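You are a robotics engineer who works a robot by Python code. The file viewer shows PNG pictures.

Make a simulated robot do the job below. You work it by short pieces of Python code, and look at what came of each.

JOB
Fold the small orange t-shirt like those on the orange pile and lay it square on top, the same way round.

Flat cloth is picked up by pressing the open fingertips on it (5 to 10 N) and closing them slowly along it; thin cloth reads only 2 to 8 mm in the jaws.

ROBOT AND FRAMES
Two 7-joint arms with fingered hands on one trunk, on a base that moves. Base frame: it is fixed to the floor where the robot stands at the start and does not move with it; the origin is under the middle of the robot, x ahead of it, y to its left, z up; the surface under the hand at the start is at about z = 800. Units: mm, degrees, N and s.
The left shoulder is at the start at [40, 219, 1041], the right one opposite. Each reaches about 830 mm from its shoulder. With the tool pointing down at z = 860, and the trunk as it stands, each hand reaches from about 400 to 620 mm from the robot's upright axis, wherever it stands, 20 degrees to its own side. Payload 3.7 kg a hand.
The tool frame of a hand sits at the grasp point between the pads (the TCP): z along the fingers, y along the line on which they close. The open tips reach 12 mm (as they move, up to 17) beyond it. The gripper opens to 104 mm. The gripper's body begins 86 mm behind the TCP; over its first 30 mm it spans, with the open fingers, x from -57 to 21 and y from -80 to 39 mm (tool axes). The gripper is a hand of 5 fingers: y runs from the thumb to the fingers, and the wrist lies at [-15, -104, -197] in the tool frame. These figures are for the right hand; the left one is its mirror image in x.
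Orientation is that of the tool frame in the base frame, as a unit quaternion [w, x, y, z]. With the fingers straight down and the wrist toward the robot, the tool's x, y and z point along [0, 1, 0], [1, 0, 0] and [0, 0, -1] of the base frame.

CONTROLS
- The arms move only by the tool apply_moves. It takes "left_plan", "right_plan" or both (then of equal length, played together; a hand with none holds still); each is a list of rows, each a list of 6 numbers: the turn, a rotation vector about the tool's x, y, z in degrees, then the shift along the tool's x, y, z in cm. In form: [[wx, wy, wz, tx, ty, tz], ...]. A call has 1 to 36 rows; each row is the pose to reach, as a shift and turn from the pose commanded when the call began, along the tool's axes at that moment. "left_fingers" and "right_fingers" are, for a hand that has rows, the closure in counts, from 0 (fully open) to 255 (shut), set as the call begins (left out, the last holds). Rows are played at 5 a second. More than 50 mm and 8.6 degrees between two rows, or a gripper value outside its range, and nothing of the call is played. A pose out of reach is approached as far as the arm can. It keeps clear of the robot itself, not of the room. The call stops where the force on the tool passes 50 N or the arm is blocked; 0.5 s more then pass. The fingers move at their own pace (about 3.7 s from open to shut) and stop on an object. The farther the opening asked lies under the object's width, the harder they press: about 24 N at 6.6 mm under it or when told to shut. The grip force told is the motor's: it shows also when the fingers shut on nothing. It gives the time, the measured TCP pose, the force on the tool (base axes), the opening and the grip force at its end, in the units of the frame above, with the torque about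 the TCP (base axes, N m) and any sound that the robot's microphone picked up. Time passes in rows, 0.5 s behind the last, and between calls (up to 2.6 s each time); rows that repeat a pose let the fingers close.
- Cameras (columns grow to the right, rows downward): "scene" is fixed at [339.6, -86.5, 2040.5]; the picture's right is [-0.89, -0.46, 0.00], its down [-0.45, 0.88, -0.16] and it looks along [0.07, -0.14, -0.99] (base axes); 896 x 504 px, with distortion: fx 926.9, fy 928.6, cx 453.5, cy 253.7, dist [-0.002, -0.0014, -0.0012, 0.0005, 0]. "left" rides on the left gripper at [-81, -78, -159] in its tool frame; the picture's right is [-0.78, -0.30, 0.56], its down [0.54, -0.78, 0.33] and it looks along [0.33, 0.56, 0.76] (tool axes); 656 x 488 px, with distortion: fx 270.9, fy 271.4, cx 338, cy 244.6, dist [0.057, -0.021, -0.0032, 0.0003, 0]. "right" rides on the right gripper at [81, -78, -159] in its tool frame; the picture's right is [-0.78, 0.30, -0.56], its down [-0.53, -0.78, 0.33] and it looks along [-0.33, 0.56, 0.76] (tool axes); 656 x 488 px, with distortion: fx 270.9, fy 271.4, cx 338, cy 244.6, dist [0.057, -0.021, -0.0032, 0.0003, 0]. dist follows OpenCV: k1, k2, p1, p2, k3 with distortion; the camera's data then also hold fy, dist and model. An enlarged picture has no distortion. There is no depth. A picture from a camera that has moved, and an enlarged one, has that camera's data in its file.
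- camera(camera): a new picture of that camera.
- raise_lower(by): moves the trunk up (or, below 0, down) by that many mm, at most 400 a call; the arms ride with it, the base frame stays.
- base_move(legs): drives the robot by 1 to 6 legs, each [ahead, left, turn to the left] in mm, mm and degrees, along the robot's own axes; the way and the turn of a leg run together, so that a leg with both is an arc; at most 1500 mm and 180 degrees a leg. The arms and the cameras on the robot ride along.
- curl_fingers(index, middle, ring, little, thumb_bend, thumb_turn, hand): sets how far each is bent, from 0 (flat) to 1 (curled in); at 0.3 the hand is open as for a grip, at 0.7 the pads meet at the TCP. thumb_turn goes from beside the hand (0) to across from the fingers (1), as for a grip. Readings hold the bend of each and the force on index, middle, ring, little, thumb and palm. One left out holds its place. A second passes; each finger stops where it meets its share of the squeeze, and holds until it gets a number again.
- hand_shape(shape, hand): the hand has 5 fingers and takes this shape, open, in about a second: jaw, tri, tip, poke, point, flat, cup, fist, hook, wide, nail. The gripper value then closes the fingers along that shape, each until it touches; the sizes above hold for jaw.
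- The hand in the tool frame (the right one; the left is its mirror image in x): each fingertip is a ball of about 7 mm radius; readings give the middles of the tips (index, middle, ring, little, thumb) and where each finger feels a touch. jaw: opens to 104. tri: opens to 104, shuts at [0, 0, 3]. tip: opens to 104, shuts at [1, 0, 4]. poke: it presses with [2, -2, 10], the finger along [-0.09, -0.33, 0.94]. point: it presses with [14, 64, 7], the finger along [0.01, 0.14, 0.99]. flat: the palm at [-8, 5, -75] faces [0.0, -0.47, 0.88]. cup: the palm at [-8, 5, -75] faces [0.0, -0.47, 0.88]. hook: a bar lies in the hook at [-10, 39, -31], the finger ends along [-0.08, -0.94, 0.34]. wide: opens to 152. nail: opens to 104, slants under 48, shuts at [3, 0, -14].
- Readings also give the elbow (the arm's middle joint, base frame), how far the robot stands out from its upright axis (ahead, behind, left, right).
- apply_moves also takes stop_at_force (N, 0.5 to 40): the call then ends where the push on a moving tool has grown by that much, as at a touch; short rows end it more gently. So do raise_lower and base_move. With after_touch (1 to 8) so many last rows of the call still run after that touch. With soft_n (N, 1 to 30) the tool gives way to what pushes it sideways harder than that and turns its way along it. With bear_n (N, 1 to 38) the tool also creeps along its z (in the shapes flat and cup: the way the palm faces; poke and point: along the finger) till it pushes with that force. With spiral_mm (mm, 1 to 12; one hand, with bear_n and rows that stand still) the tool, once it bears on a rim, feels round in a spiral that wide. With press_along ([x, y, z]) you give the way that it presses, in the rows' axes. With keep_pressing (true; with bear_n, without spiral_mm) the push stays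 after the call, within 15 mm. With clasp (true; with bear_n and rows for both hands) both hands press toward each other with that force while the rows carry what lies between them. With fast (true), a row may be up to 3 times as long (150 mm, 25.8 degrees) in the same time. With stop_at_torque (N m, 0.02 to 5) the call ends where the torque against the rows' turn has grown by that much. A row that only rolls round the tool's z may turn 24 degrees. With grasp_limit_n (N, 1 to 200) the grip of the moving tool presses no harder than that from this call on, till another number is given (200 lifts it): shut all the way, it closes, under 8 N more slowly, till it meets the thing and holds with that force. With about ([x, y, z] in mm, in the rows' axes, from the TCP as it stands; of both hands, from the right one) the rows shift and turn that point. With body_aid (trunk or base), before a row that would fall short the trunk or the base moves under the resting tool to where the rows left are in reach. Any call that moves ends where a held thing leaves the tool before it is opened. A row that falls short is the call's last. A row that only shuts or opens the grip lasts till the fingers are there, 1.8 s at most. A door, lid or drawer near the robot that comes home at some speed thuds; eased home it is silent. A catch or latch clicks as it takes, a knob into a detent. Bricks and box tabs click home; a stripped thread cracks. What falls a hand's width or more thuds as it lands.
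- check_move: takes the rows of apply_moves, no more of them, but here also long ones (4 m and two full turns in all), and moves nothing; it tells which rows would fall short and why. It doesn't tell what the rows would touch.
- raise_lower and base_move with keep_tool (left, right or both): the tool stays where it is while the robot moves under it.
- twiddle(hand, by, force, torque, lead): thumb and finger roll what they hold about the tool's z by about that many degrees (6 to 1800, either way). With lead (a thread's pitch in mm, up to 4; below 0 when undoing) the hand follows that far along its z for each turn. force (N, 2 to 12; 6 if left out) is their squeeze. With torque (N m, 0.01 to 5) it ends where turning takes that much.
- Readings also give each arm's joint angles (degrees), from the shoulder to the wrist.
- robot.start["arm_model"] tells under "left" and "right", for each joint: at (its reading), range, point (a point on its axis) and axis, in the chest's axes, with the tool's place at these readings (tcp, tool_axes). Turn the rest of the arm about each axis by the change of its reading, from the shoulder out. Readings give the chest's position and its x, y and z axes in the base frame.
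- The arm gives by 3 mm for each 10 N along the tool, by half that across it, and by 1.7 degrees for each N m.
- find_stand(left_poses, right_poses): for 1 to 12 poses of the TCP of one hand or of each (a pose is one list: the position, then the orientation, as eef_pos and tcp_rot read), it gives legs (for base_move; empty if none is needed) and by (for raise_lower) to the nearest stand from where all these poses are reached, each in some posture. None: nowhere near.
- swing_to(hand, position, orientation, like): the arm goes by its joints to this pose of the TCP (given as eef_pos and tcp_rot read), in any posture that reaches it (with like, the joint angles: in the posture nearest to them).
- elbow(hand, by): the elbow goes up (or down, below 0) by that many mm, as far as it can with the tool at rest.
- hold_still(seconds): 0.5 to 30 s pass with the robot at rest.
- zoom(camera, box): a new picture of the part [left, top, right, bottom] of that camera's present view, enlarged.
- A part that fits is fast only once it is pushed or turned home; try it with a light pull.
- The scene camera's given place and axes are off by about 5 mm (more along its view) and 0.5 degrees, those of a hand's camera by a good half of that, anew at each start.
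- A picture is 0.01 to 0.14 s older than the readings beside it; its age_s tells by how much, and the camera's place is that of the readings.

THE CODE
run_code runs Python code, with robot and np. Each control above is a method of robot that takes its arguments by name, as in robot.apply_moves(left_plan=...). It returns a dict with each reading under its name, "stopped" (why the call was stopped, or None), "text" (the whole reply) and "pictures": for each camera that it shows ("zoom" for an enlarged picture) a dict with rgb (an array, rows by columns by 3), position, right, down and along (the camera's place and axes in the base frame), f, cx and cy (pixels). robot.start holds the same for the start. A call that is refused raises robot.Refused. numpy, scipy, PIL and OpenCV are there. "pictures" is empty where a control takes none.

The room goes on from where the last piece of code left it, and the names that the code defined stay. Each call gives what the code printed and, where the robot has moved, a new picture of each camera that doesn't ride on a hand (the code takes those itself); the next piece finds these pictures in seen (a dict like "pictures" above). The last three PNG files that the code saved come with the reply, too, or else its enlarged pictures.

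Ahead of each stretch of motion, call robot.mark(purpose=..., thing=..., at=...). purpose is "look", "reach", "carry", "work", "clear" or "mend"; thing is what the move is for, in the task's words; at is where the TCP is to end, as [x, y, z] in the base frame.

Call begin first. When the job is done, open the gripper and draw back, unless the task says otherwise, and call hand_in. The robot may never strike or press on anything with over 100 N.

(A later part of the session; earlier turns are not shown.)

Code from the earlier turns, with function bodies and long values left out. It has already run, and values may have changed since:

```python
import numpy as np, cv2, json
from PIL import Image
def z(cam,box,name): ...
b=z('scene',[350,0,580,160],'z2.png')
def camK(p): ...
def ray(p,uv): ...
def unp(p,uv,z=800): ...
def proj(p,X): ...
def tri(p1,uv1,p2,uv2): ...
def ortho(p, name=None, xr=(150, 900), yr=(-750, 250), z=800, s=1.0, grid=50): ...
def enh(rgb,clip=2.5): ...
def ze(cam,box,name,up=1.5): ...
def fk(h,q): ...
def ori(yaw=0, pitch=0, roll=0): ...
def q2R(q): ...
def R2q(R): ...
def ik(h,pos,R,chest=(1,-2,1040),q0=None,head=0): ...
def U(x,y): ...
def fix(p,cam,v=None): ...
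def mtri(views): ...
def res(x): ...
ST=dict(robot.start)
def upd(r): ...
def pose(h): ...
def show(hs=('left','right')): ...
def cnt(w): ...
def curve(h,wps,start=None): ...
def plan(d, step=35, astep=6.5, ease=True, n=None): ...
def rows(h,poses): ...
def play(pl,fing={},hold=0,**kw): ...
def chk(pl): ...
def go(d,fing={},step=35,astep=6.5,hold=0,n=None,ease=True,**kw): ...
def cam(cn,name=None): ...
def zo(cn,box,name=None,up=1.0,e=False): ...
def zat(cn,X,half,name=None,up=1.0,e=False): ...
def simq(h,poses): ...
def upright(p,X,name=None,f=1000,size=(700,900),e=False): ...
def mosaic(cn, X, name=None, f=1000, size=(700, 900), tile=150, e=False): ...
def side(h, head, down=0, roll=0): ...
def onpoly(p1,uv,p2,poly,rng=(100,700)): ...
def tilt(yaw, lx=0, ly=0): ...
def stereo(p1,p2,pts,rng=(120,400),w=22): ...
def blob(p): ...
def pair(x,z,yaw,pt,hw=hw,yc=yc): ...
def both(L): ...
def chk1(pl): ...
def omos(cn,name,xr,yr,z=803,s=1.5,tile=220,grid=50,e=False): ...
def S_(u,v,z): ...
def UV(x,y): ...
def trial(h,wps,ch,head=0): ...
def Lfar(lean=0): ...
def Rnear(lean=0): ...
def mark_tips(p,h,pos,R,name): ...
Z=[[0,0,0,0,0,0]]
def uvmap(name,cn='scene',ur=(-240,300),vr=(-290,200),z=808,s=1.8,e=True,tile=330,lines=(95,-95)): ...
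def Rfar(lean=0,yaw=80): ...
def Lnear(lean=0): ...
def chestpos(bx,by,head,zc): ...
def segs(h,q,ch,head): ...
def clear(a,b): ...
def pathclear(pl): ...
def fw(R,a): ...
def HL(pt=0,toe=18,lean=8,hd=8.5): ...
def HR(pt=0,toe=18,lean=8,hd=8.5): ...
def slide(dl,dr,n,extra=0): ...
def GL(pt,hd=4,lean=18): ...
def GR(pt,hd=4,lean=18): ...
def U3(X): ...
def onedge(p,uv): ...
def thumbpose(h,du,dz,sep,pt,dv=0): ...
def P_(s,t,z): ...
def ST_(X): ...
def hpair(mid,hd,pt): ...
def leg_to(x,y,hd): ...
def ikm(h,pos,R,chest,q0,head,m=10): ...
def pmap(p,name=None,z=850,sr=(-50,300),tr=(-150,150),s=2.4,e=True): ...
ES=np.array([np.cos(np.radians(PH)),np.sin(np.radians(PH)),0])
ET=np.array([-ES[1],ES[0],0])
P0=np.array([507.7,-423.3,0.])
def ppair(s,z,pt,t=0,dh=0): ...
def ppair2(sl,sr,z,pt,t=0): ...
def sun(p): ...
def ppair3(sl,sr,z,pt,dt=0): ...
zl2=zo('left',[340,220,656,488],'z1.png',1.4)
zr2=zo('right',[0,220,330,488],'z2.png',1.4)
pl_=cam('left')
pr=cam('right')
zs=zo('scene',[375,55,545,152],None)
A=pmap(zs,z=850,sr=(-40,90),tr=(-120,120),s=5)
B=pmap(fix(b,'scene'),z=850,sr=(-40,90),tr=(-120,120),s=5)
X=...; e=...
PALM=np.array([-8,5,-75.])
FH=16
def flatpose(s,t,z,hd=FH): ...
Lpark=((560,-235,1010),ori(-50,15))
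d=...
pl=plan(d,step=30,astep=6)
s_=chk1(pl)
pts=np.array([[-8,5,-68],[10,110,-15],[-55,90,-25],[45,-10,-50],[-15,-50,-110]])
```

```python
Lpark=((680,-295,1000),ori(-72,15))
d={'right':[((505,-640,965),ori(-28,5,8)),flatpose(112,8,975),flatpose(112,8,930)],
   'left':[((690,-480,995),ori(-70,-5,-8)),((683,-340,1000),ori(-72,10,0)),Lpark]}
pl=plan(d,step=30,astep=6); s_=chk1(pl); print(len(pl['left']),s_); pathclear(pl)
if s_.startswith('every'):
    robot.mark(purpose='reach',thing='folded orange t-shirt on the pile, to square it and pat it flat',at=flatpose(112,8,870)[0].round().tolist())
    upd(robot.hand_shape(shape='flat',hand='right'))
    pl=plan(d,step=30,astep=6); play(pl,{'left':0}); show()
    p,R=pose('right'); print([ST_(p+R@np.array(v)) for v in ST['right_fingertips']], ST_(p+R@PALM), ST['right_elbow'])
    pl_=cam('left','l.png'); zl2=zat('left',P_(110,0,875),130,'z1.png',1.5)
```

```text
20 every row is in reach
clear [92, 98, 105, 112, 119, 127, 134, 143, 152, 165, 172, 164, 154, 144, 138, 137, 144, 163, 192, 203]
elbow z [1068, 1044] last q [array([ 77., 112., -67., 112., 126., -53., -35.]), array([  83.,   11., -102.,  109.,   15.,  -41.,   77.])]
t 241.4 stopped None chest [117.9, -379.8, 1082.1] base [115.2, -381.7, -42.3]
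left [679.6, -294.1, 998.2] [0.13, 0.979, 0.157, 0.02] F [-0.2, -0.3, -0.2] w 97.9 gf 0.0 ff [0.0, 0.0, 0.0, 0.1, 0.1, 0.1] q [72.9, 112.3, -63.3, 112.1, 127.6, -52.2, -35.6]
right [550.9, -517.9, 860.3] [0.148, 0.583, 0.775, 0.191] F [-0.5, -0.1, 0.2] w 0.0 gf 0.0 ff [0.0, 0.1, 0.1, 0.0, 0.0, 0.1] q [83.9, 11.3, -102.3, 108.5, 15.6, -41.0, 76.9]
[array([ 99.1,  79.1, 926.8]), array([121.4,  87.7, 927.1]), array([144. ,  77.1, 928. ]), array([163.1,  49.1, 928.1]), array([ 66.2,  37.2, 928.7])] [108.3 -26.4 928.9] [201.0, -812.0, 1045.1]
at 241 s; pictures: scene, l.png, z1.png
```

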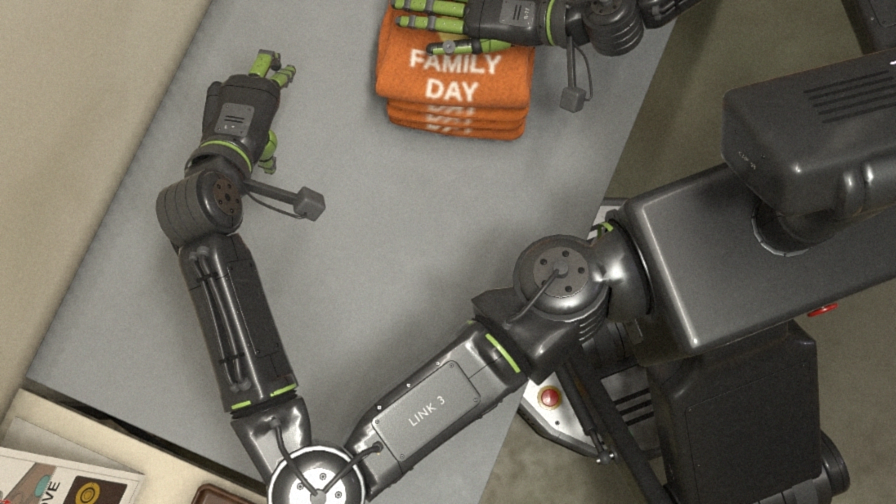

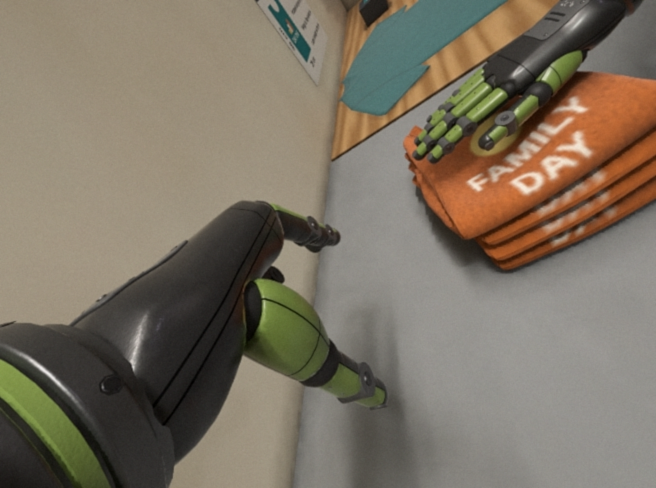

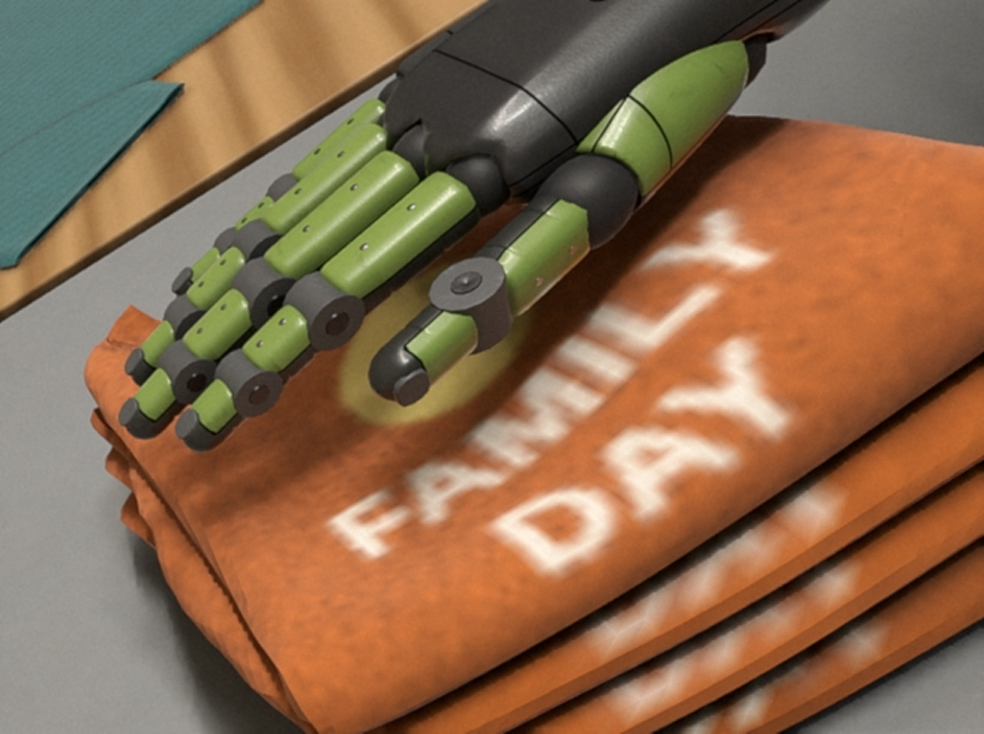

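```python
show()
print(ES,ET,P0,PALM)
p=zo('scene',[350,0,590,165],'s_now.png')
l=cam('left','l_now.png')
r=cam('right','r_now.png')
```

```text
t 241.4 stopped None chest [117.9, -379.8, 1082.1] base [115.2, -381.7, -42.3]
left [679.6, -294.1, 998.2] [0.13, 0.979, 0.157, 0.02] F [-0.2, -0.3, -0.2] w 97.9 gf 0.0 ff [0.0, 0.0, 0.0, 0.1, 0.1, 0.1] q [72.9, 112.3, -63.3, 112.1, 127.6, -52.2, -35.6]
right [550.9, -517.9, 860.3] [0.148, 0.583, 0.775, 0.191] F [-0.5, -0.1, 0.2] w 0.0 gf 0.0 ff [0.0, 0.1, 0.1, 0.0, 0.0, 0.1] q [83.9, 11.3, -102.3, 108.5, 15.6, -41.0, 76.9]
[ 0.4 -0.9  0. ] [0.9 0.4 0. ] [ 507.7 -423.3    0. ] [ -8.   5. -75.]
at 241 s; pictures: s_now.png, l_now.png, r_now.png
```

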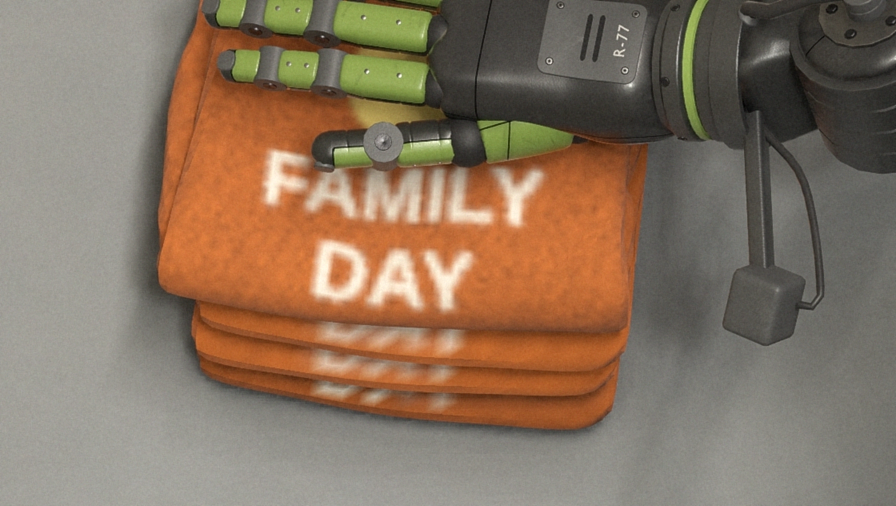

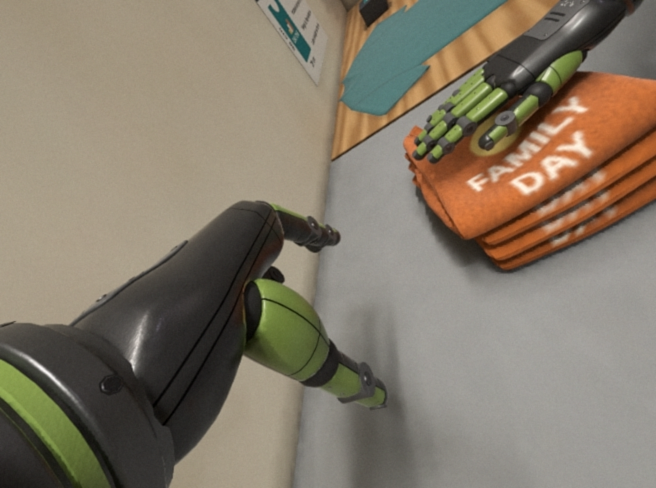

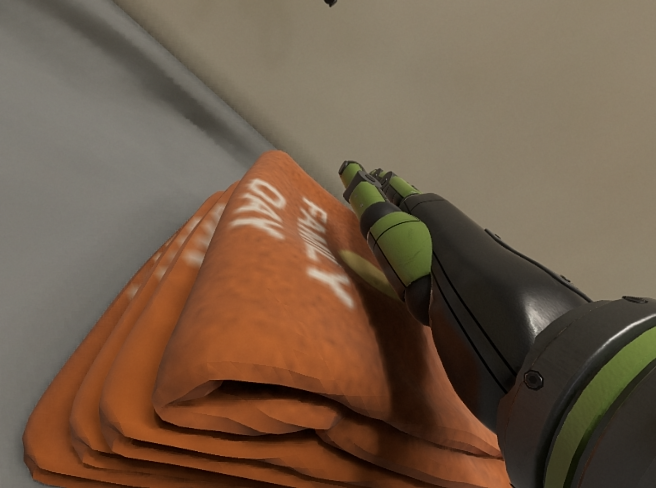

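```python
p,R=pose('right')
for k in ST:
    if 'right' in k: print(k,ST[k])
for nm,v in [('wrist',[-15,-104,-197]),('cam',[81,-78,-159]),('palm',PALM)]:
    X=p+R@np.array(v); print(nm,X,ST_(X))
print(R@np.array([0,-0.47,0.88]))
l=cam('left')
zl=zo('left',[380,20,656,290],'zl.png')
pl=plan({'right':[flatpose(112,8,903)]},step=12)
print(len(pl['right']),chk1(pl))
```

```text
right_eef_pos [550.9, -517.9, 860.3]
right_tcp_rot [0.148, 0.583, 0.775, 0.191]
right_contact_force [-0.5, -0.1, 0.2]
right_moment [-0.02, -0.04, -0.01]
right_grip_width 0.0
right_finger_force 0.0
right_shape flat
right_bend [0.0, 0.0, 0.0, 0.0, 0.7, 0.0]
right_finger forces [0.0, 0.1, 0.1, 0.0, 0.0, 0.1]
right_fingertips [[11.8, 95.9, -24.4], [-9.5, 105.6, -19.5], [-33.1, 98.6, -24.0], [-54.9, 75.7, -36.1], [40.3, 57.2, -47.4]]
right_joint angles [83.9, 11.3, -102.3, 108.5, 15.6, -41.0, 76.9]
right_elbow [201.0, -812.0, 1045.1]
right joints allow a turn about the tool's z of [140.0, -130.0]
right_mean force [-0.01, 0.22, -0.08]
right_touch [None, [-9.5, 23.4, 0.2], None, None, None]
wrist [ 377.7 -582.3  985.6] [  99.3 -179.8  985.6]
cam [ 390.5 -478.9  963.6] [   8.1 -129.5  963.6]
palm [ 523.4 -533.6  928.9] [108.3 -26.4 928.9]
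[-0. -0. -1.]
4 every row is in reach
at 241 s; pictures: scene, zl.png
```

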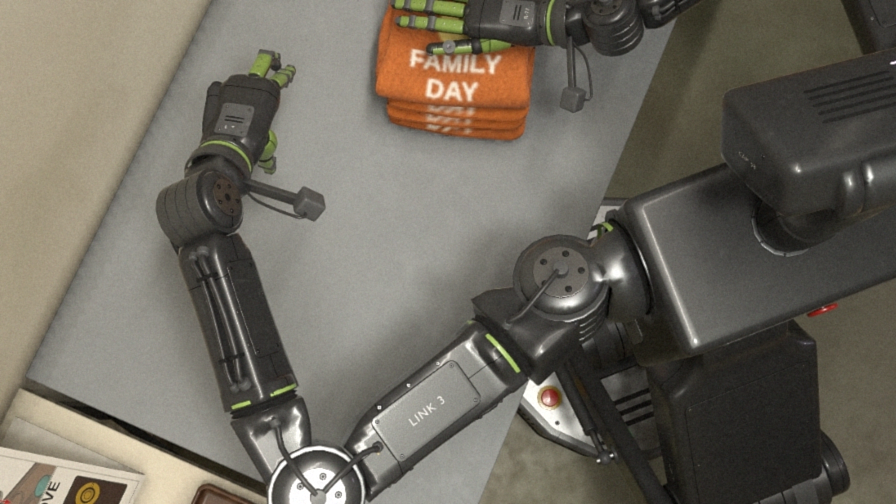

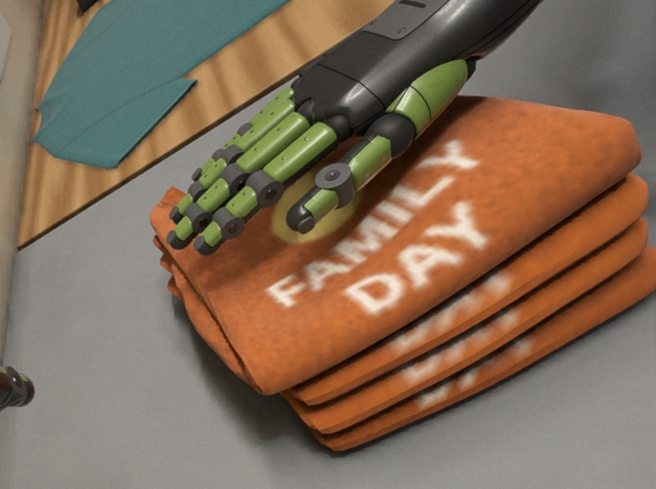

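```python
robot.mark(purpose='work',thing='small orange t-shirt',at=[float(v) for v in flatpose(100,3,880)[0]])
r=go({'right':[flatpose(112,8,898)]},step=12)
if not r['stopped']:
    r=upd(robot.apply_moves(right_plan=Z*6,bear_n=3)); print(r['text'][:700]); show(('right',))
p,R=pose('right'); print(ST_(p+R@PALM), ST['right_touch'])
zl=zo('left',[380,20,656,290],'zl.png')
ps=zo('scene',[350,0,590,165],'s_now.png')
rr=cam('right','r_now.png')
```

```text
t 242.7 stopped None chest [117.8, -380.1, 1085.7] base [115.2, -381.7, -42.3]
right [551.3, -517.8, 830.4] [0.145, 0.583, 0.775, 0.197] F [-0.5, -0.1, 0.3] w 0.0 gf 0.0 ff [0.0, 0.0, 0.1, 0.0, 0.1, 0.0] q [78.4, 11.4, -103.3, 105.9, 9.4, -39.1, 78.0]
time: 244.5
left_eef_pos: [679.5, -294.2, 998.1]
left_tcp_rot: [0.13, 0.979, 0.157, 0.02]
left_contact_force: [0.1, -0.5, 0.1]
left_mean force: [-0.08, -0.33, 0.19]
left_moment: [0.07, 0.01, -0.01]
left_grip_width: 97.9
left_finger_force: 0.0
left_shape: tri
left_bend: [0.32, 0.3, 0.95, 0.96, 0.33, 0.97]
left_finger forces: [0.0, 0.0, 0.1, 0.1, 0.0, 0.0]
left_fingertips: [[-9.5, 54.0, 3.6], [10.0, 59.1, 4.8], [24.4, -7.0, -55.9], [36.7, -8.0, -62.2], [0.1, -58.4, 2.1]]
left_joint angles: [72.9, 112.4, -64.0, 112.3, 127.6, -51.6, -36.0]
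left_elbow: [421.9, 41.9, 1125.1]
right_eef_pos: [551.2, -517.8, 824.3]
right_tcp_rot: [0.146, 0.583, 0.775, 0.196]
right_contact_force: [-0.6, 0.1, 0.7]
righ
t 244.5 stopped None chest [117.7, -380.0, 1085.7] base [115.2, -381.7, -42.3]
right [551.2, -517.8, 824.3] [0.146, 0.583, 0.775, 0.196] F [-0.6, 0.1, 0.7] w 0.0 gf 0.0 ff [0.1, 0.0, 0.0, 0.0, 0.0, 0.0] q [77.4, 11.3, -103.4, 105.4, 8.5, -38.9, 78.0]
[108.9 -26.5 892.7] [None, [-9.5, 23.4, 0.2], None, None, None]
at 244 s; pictures: scene, zl.png, s_now.png, r_now.png
```

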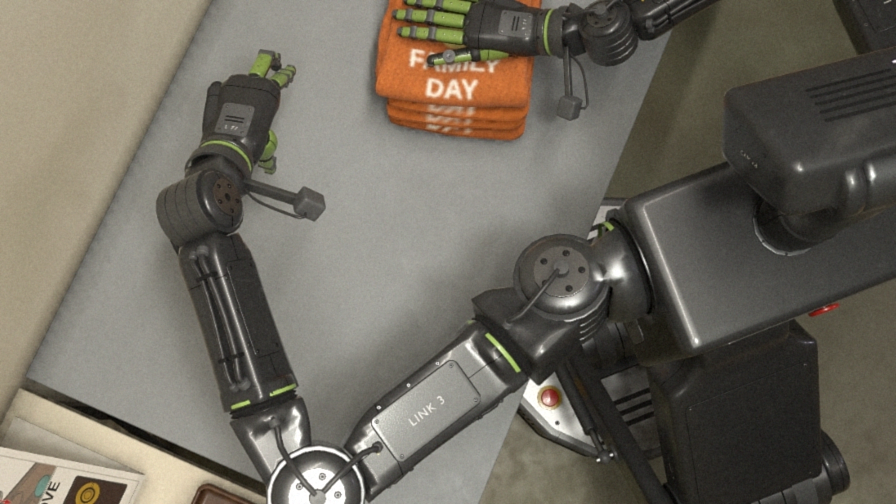

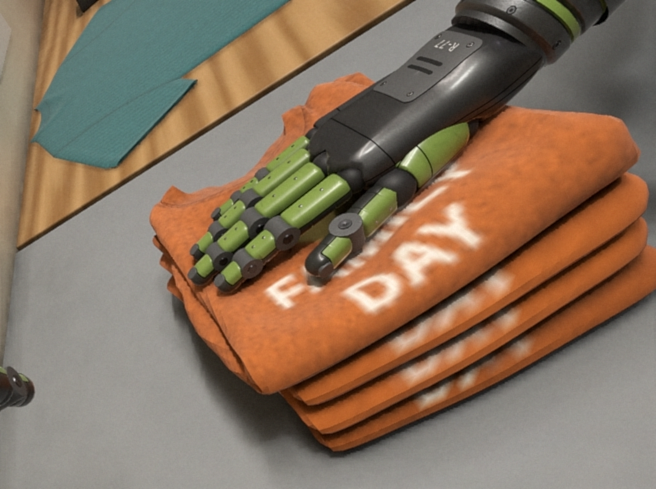

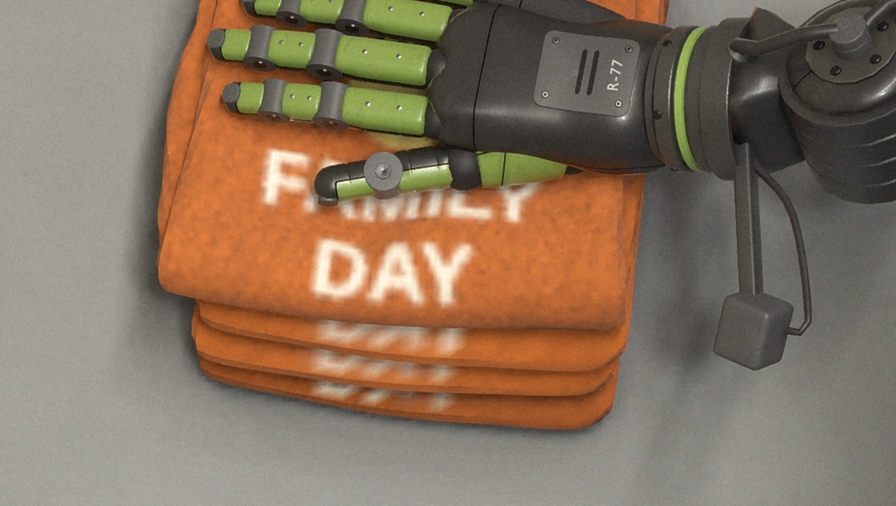

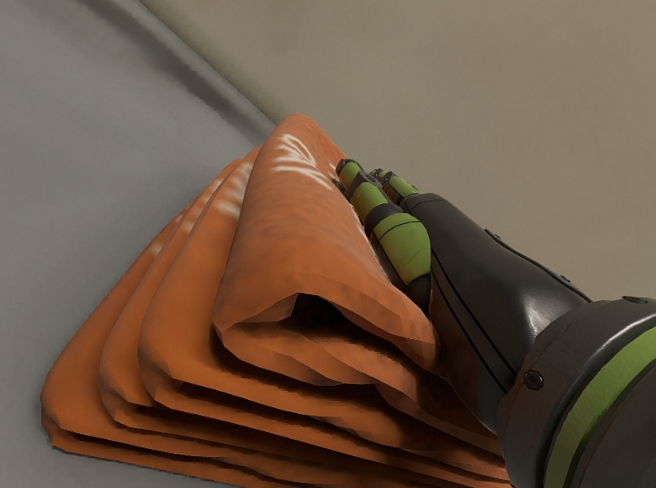

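```python
def smap(p,t,name,sr=(-40,120),zr=(785,915),s=5):
    Sg,Zg=np.meshgrid(np.arange(sr[0],sr[1],1/s),np.arange(zr[1],zr[0],-1/s)); H,W=Sg.shape
    P=P0+np.outer(Sg.ravel(),ES)+t*ET+np.outer(Zg.ravel(),[0,0,1]); uv=proj(p,P).astype(np.float32)
    im=cv2.remap(p['rgb'],uv[:,0].reshape(H,W),uv[:,1].reshape(H,W),cv2.INTER_CUBIC); im=enh(im,1.5); ov=im.copy()
    for u in range(sr[0],sr[1],20):
        c_=int((u-sr[0])*s); cv2.line(ov,(c_,0),(c_,H),(0,255,255),1)
    for z in range(800,zr[1],20):
        r_=int((zr[1]-z)*s); cv2.line(ov,(0,r_),(W,r_),(0,255,255),1)
    im=cv2.addWeighted(im,0.75,ov,0.25,0)
    for u in range(sr[0],sr[1],20): cv2.putText(im,str(u),(int((u-sr[0])*s)+2,12),0,0.42,(255,255,0),1)
    for z in range(800,zr[1],20): cv2.putText(im,str(z),(2,int((zr[1]-z)*s)-2),0,0.42,(255,255,0),1)
    Image.fromarray(im).save(name)
print(ST_(rr['position']))
for z in (800,820,840,860,880):
    print(z,[proj(rr,np.array([P_(0,t,z)]))[0].round() for t in (-92,0,92)])
im=cv2.resize(rr['rgb'],None,fx=2,fy=2,interpolation=cv2.INTER_CUBIC)
for s_,col in((0,(0,255,255)),(20,(255,255,0))):
  for t in (-90,90):
    pts=proj(rr,np.array([P_(s_,t,z) for z in range(800,901,10)]))*2
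    cv2.polylines(im,[pts.astype(np.int32)],False,col,1)
    for q in pts: cv2.circle(im,tuple(int(v) for v in q),2,col,-1)
Image.fromarray(im).save('ov.png')
```

```text
[   8.  -133.3  928.6]
800 [array([ 35., 437.]), array([168., 252.]), array([215., 187.])]
820 [array([ 47., 409.]), array([182., 228.]), array([225., 168.])]
840 [array([ 64., 374.]), array([198., 201.]), array([237., 149.])]
860 [array([ 87., 329.]), array([215., 171.]), array([249., 127.])]
880 [array([117., 269.]), array([234., 137.]), array([263., 103.])]
at 244 s; pictures: ov.png
```

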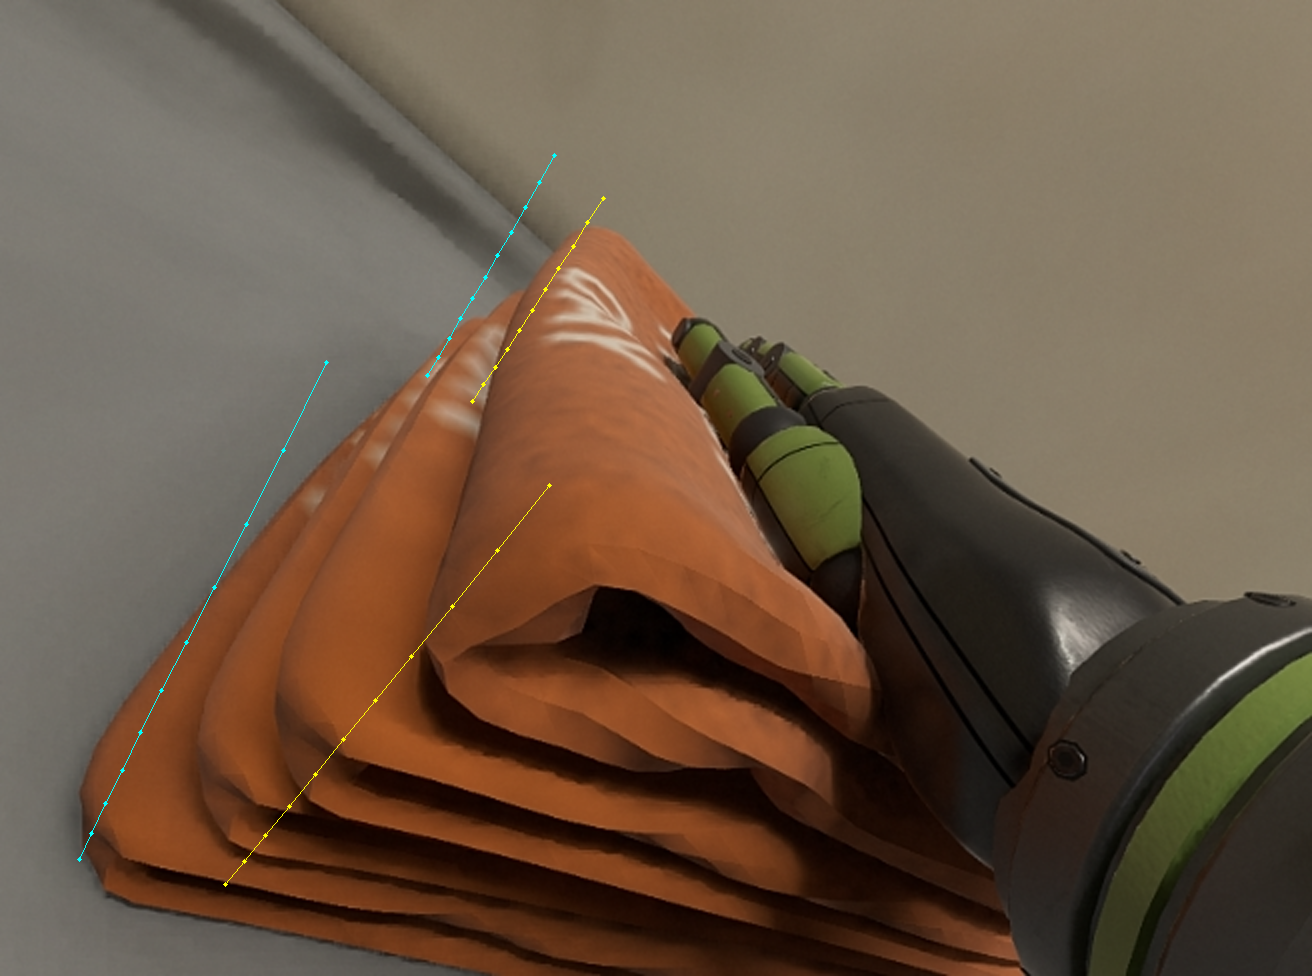

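```python
r=upd(robot.apply_moves(right_plan=Z*12,bear_n=4)); show(('right',)); print(ST['right_mean force'],ST['right_moment'])
p,R=pose('right'); print(ST_(p+R@PALM), ST['right_touch'])
zl=zo('left',[380,20,656,290],'zl.png')
ps=zo('scene',[350,0,590,165],'s_now.png')
rr=cam('right','r_now.png')
```

```text
t 247.4 stopped None chest [117.5, -379.9, 1085.7] base [115.2, -381.7, -42.3]
right [550.0, -517.3, 816.8] [0.146, 0.584, 0.774, 0.196] F [-0.1, -0.2, 2.9] w 0.0 gf 0.1 ff [0.0, 0.0, 0.0, 0.0, 0.0, 0.1] q [76.2, 11.4, -103.4, 105.0, 7.4, -38.8, 77.8]
[-0.42, -0.05, 2.02] [-0.01, 0.05, -0.01]
[108.  -27.5 885.2] [None, [-9.5, 23.4, 0.2], None, None, None]
at 248 s; pictures: scene, zl.png, s_now.png, r_now.png
```

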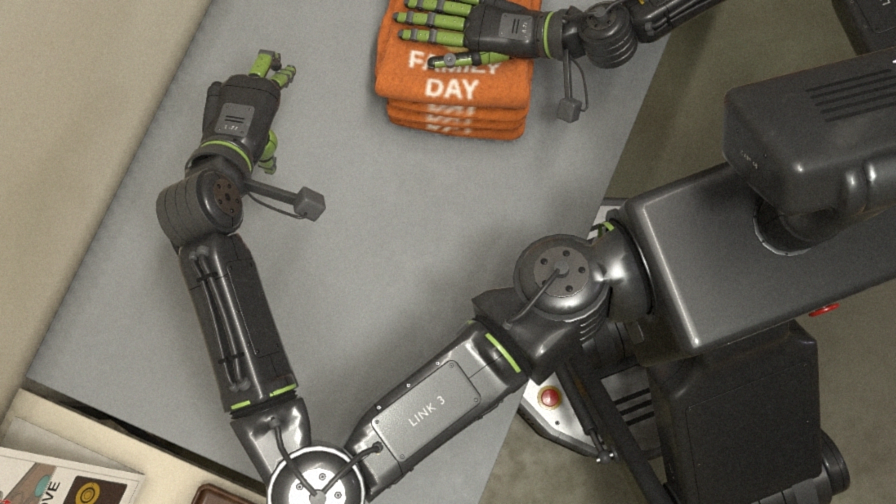

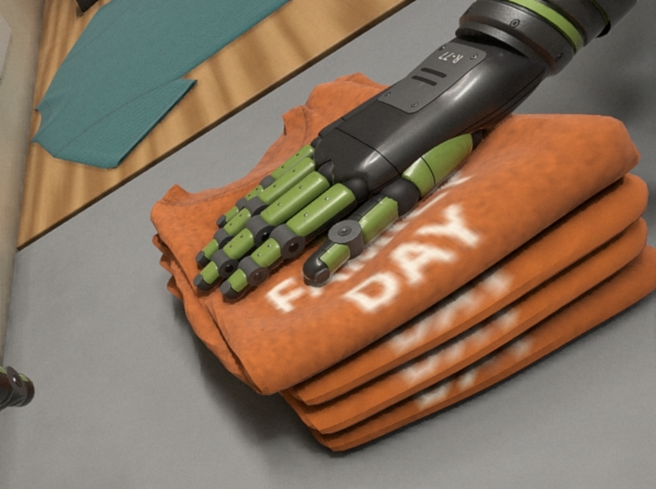

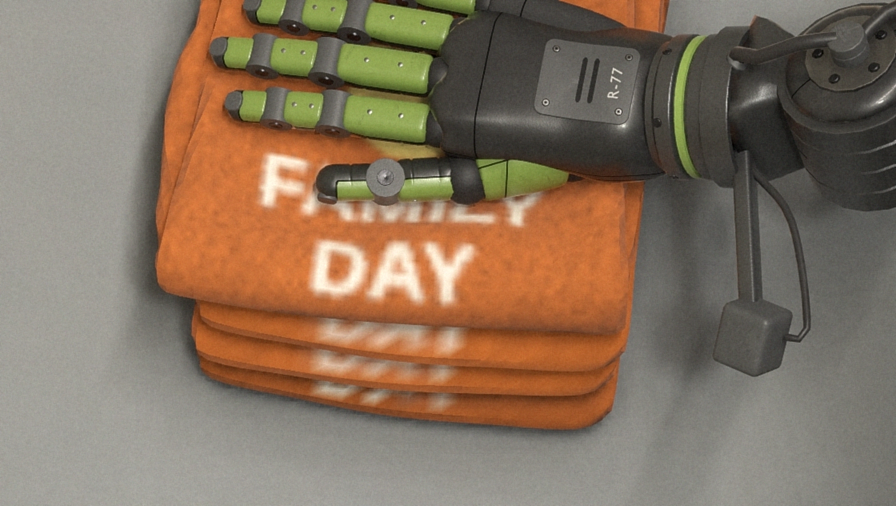

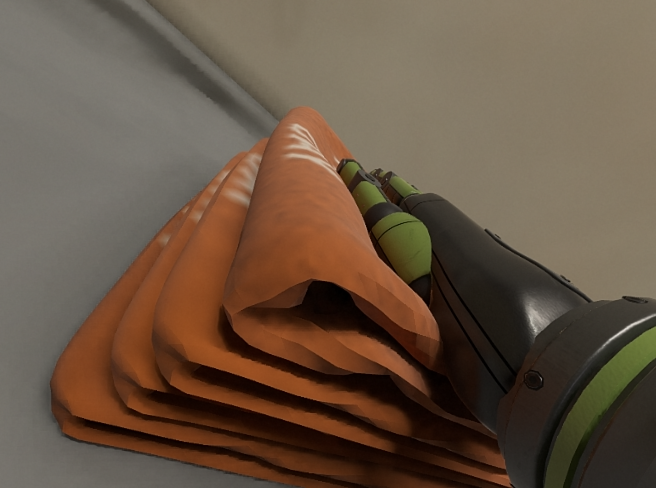

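```python
p,R=pose('right'); dd=-11*ES-3*ET
rows_=[np.r_[0,0,0,R.T@(dd*f)/10].round(3).tolist() for f in (0.12,0.3,0.5,0.7,0.88,1)]
r=upd(robot.apply_moves(right_plan=rows_,bear_n=4)); show(('right',)); print(ST['right_moment'])
p,R=pose('right'); print(ST_(p+R@PALM), ST['right_touch'])
zl=zo('left',[380,20,656,290],'zl.png')
ps=zo('scene',[350,0,590,165],'s_now.png')
rr=cam('right','r_now.png')
```

```text
t 251.0 stopped None chest [117.7, -380.2, 1085.7] base [115.3, -381.7, -42.3]
right [544.9, -509.8, 815.6] [0.144, 0.584, 0.774, 0.196] F [0.7, -1.9, 3.7] w 0.0 gf 0.1 ff [0.0, 0.1, 0.1, 0.0, 0.1, 0.0] q [75.3, 11.0, -103.2, 106.1, 6.8, -40.5, 77.9]
[0.1, 0.12, 0.03]
[ 99.4 -29.3 884. ] [None, [-9.5, 23.4, 0.2], None, None, None]
at 252 s; pictures: scene, zl.png, s_now.png, r_now.png
```

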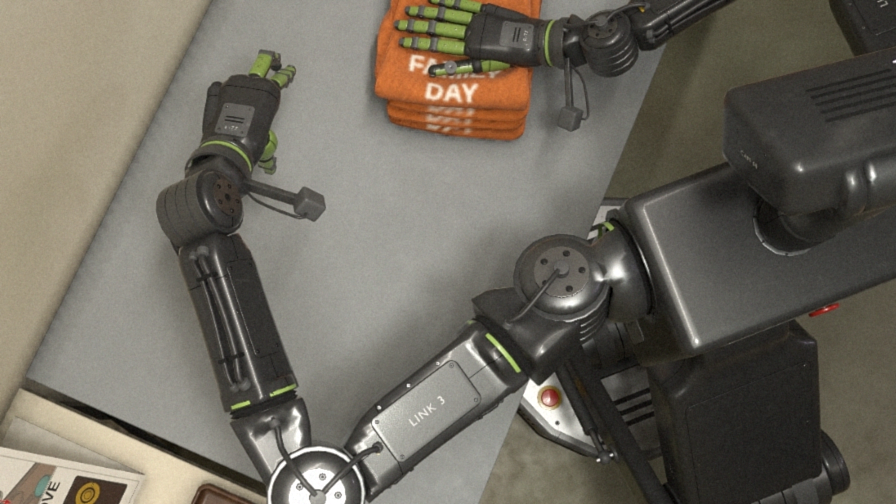

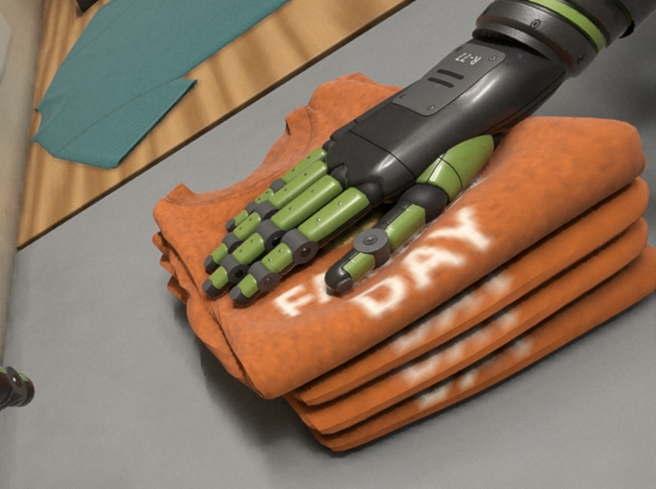

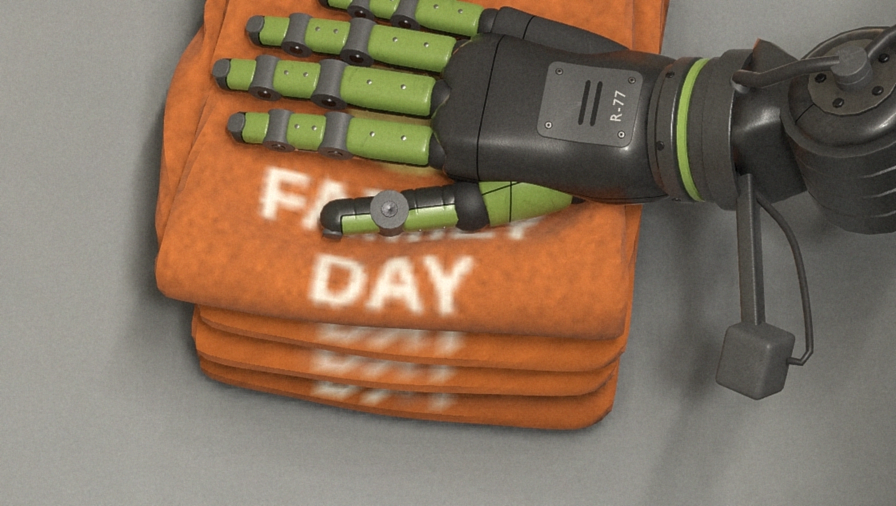

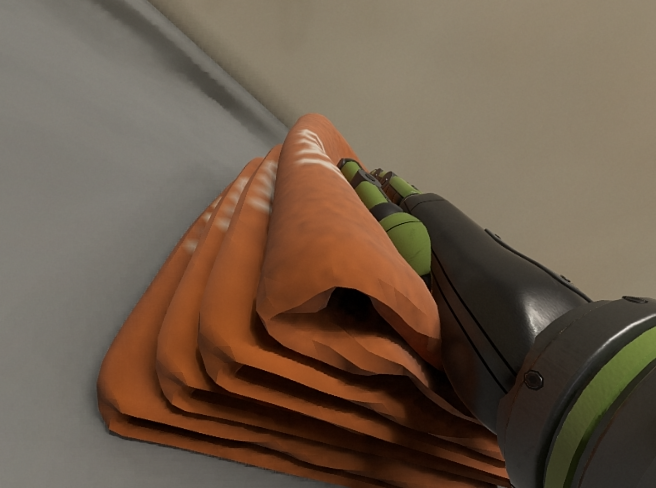

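```python
p,R=pose('right')
r=go({'right':[(p+[0,0,50],R)]},step=14)
zl=zo('left',[380,20,656,290],'zl.png')
ps=zo('scene',[350,0,590,165],'s_now.png')
rr=cam('right','r_now.png')
```

```text
t 254.2 stopped None chest [117.7, -380.0, 1085.3] base [115.2, -381.7, -42.3]
right [543.9, -508.2, 864.4] [0.146, 0.583, 0.774, 0.197] F [-0.6, -0.3, 0.2] w 0.0 gf 0.1 ff [0.0, 0.0, 0.1, 0.0, 0.0, 0.1] q [82.6, 11.2, -101.5, 110.2, 14.5, -43.0, 77.3]
at 254 s; pictures: scene, zl.png, s_now.png, r_now.png
```

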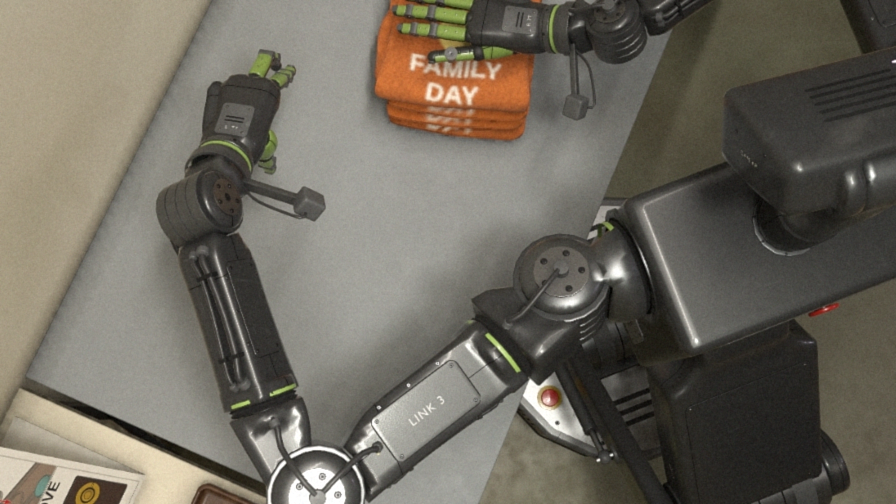

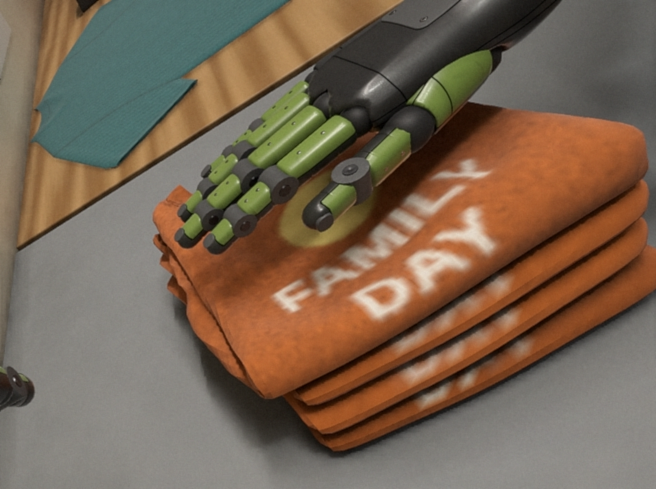

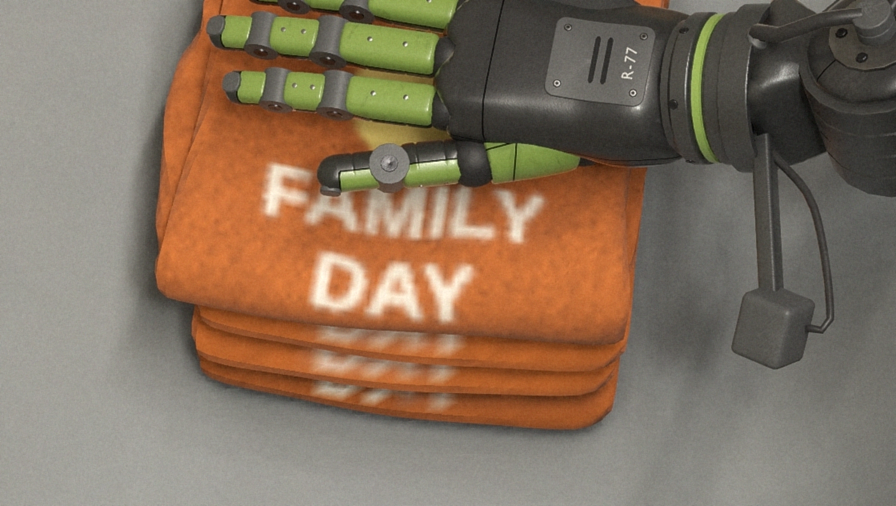

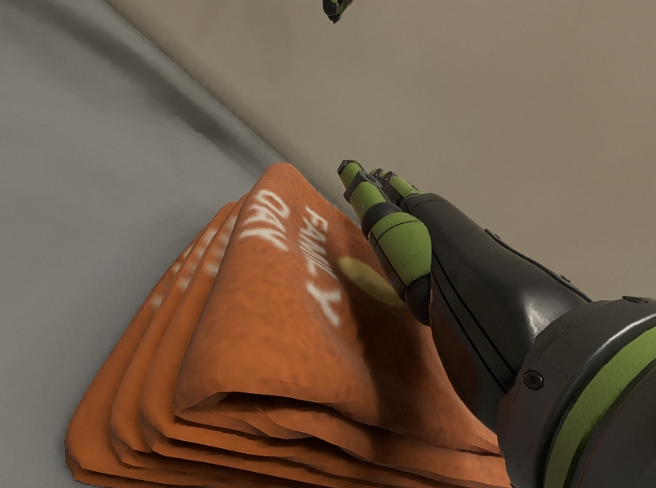

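```python
zr=zo('right',[180,150,440,350],'zr.png')
zl=zo('left',[440,60,656,220],'zl.png')
ps=zo('scene',[390,30,520,120],'s_now.png')
```

```text
at 254 s; pictures: zr.png, zl.png, s_now.png
```

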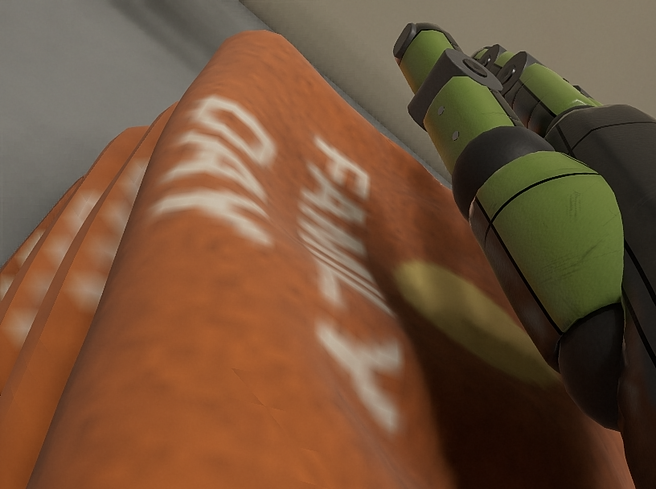

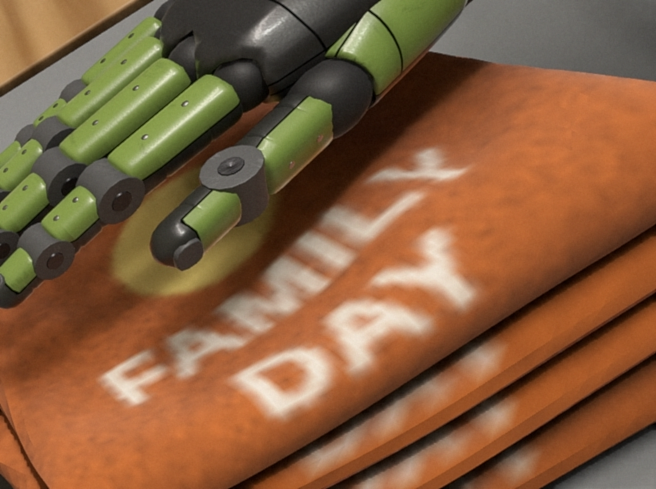

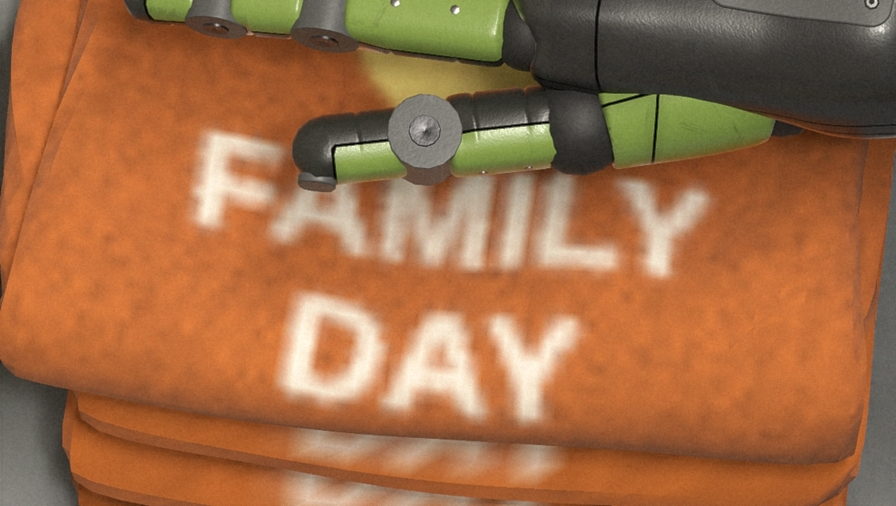

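```python
pts={'Ydayfoot':((158,210),(468,298),(529,417)),'Ydaytip':((268,240),(440,235),(570,322)),'Dfoot':((200,103),(275,412),(288,388)),'Dtop':((262,140),(240,378),(300,300)),'Ftop':((350,160),(105,380),(208,138)),'Ffoot':((318,142),(132,402),(202,222)),'Yfam_foot':((324,325),(458,172),(657,272))}
for k,(a,b_,c) in pts.items():
    X,res=mtri([(zr,a),(zl,b_),(ps,c)]); print(k,ST_(X),np.abs(res).max().round(1))
pl=plan({'right':[flatpose(66,14,926),flatpose(56,14,905),flatpose(55,14,890)]},step=16); print(len(pl['right']),chk1(pl))
```

```text
Ydayfoot [ 15.9 -15.  882.9] 3.0
Ydaytip [ 35.4 -22.3 893.4] 2.1
Dfoot [ 17.6  41.3 882.9] 3.8
Dtop [ 37.5  40.1 884. ] 3.2
Ftop [ 73.5  66.7 883. ] 5.1
Ffoot [ 57.2  65.8 881.6] 3.9
Yfam_foot [ 49.4 -40.8 895. ] 2.8
7 every row is in reach
at 254 s; pictures: scene
```

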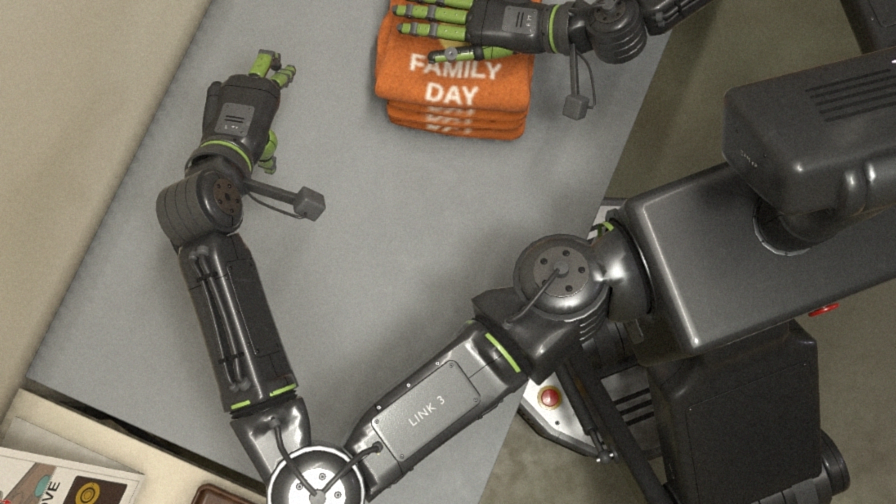

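```python
robot.mark(purpose='work',thing='small orange t-shirt',at=[float(v) for v in flatpose(52,10,884)[0]])
r=go({'right':[flatpose(64,10,927),flatpose(53,10,908),flatpose(52,10,886)]},step=16)
if not r['stopped']:
    r=upd(robot.apply_moves(right_plan=Z*6,bear_n=6)); show(('right',))
p,R=pose('right'); print(ST_(p+R@PALM), ST['right_moment'])
zl=zo('left',[380,20,656,290],'zl.png')
ps=zo('scene',[350,0,590,165],'s_now.png')
rr=cam('right','r_now.png')
```

```text
t 255.9 stopped None chest [117.5, -379.6, 1086.5] base [115.2, -381.7, -42.3]
right [529.9, -461.7, 817.5] [0.147, 0.583, 0.775, 0.193] F [-0.4, 0.0, 0.9] w 0.0 gf 0.1 ff [0.1, 0.0, 0.0, 0.1, 0.0, 0.1] q [74.0, 5.3, -103.9, 109.2, 4.9, -49.4, 79.9]
t 257.6 stopped None chest [117.1, -379.5, 1086.6] base [115.2, -381.7, -42.3]
right [530.0, -461.3, 811.9] [0.147, 0.584, 0.775, 0.193] F [-1.0, -0.3, 4.6] w 0.0 gf 0.1 ff [0.0, 0.0, 0.0, 0.0, 0.0, 0.1] q [73.0, 5.3, -104.1, 108.6, 4.0, -49.1, 79.8]
[ 48.2 -24.9 880.4] [-0.02, -0.05, -0.02]
at 258 s; pictures: scene, zl.png, s_now.png, r_now.png
```

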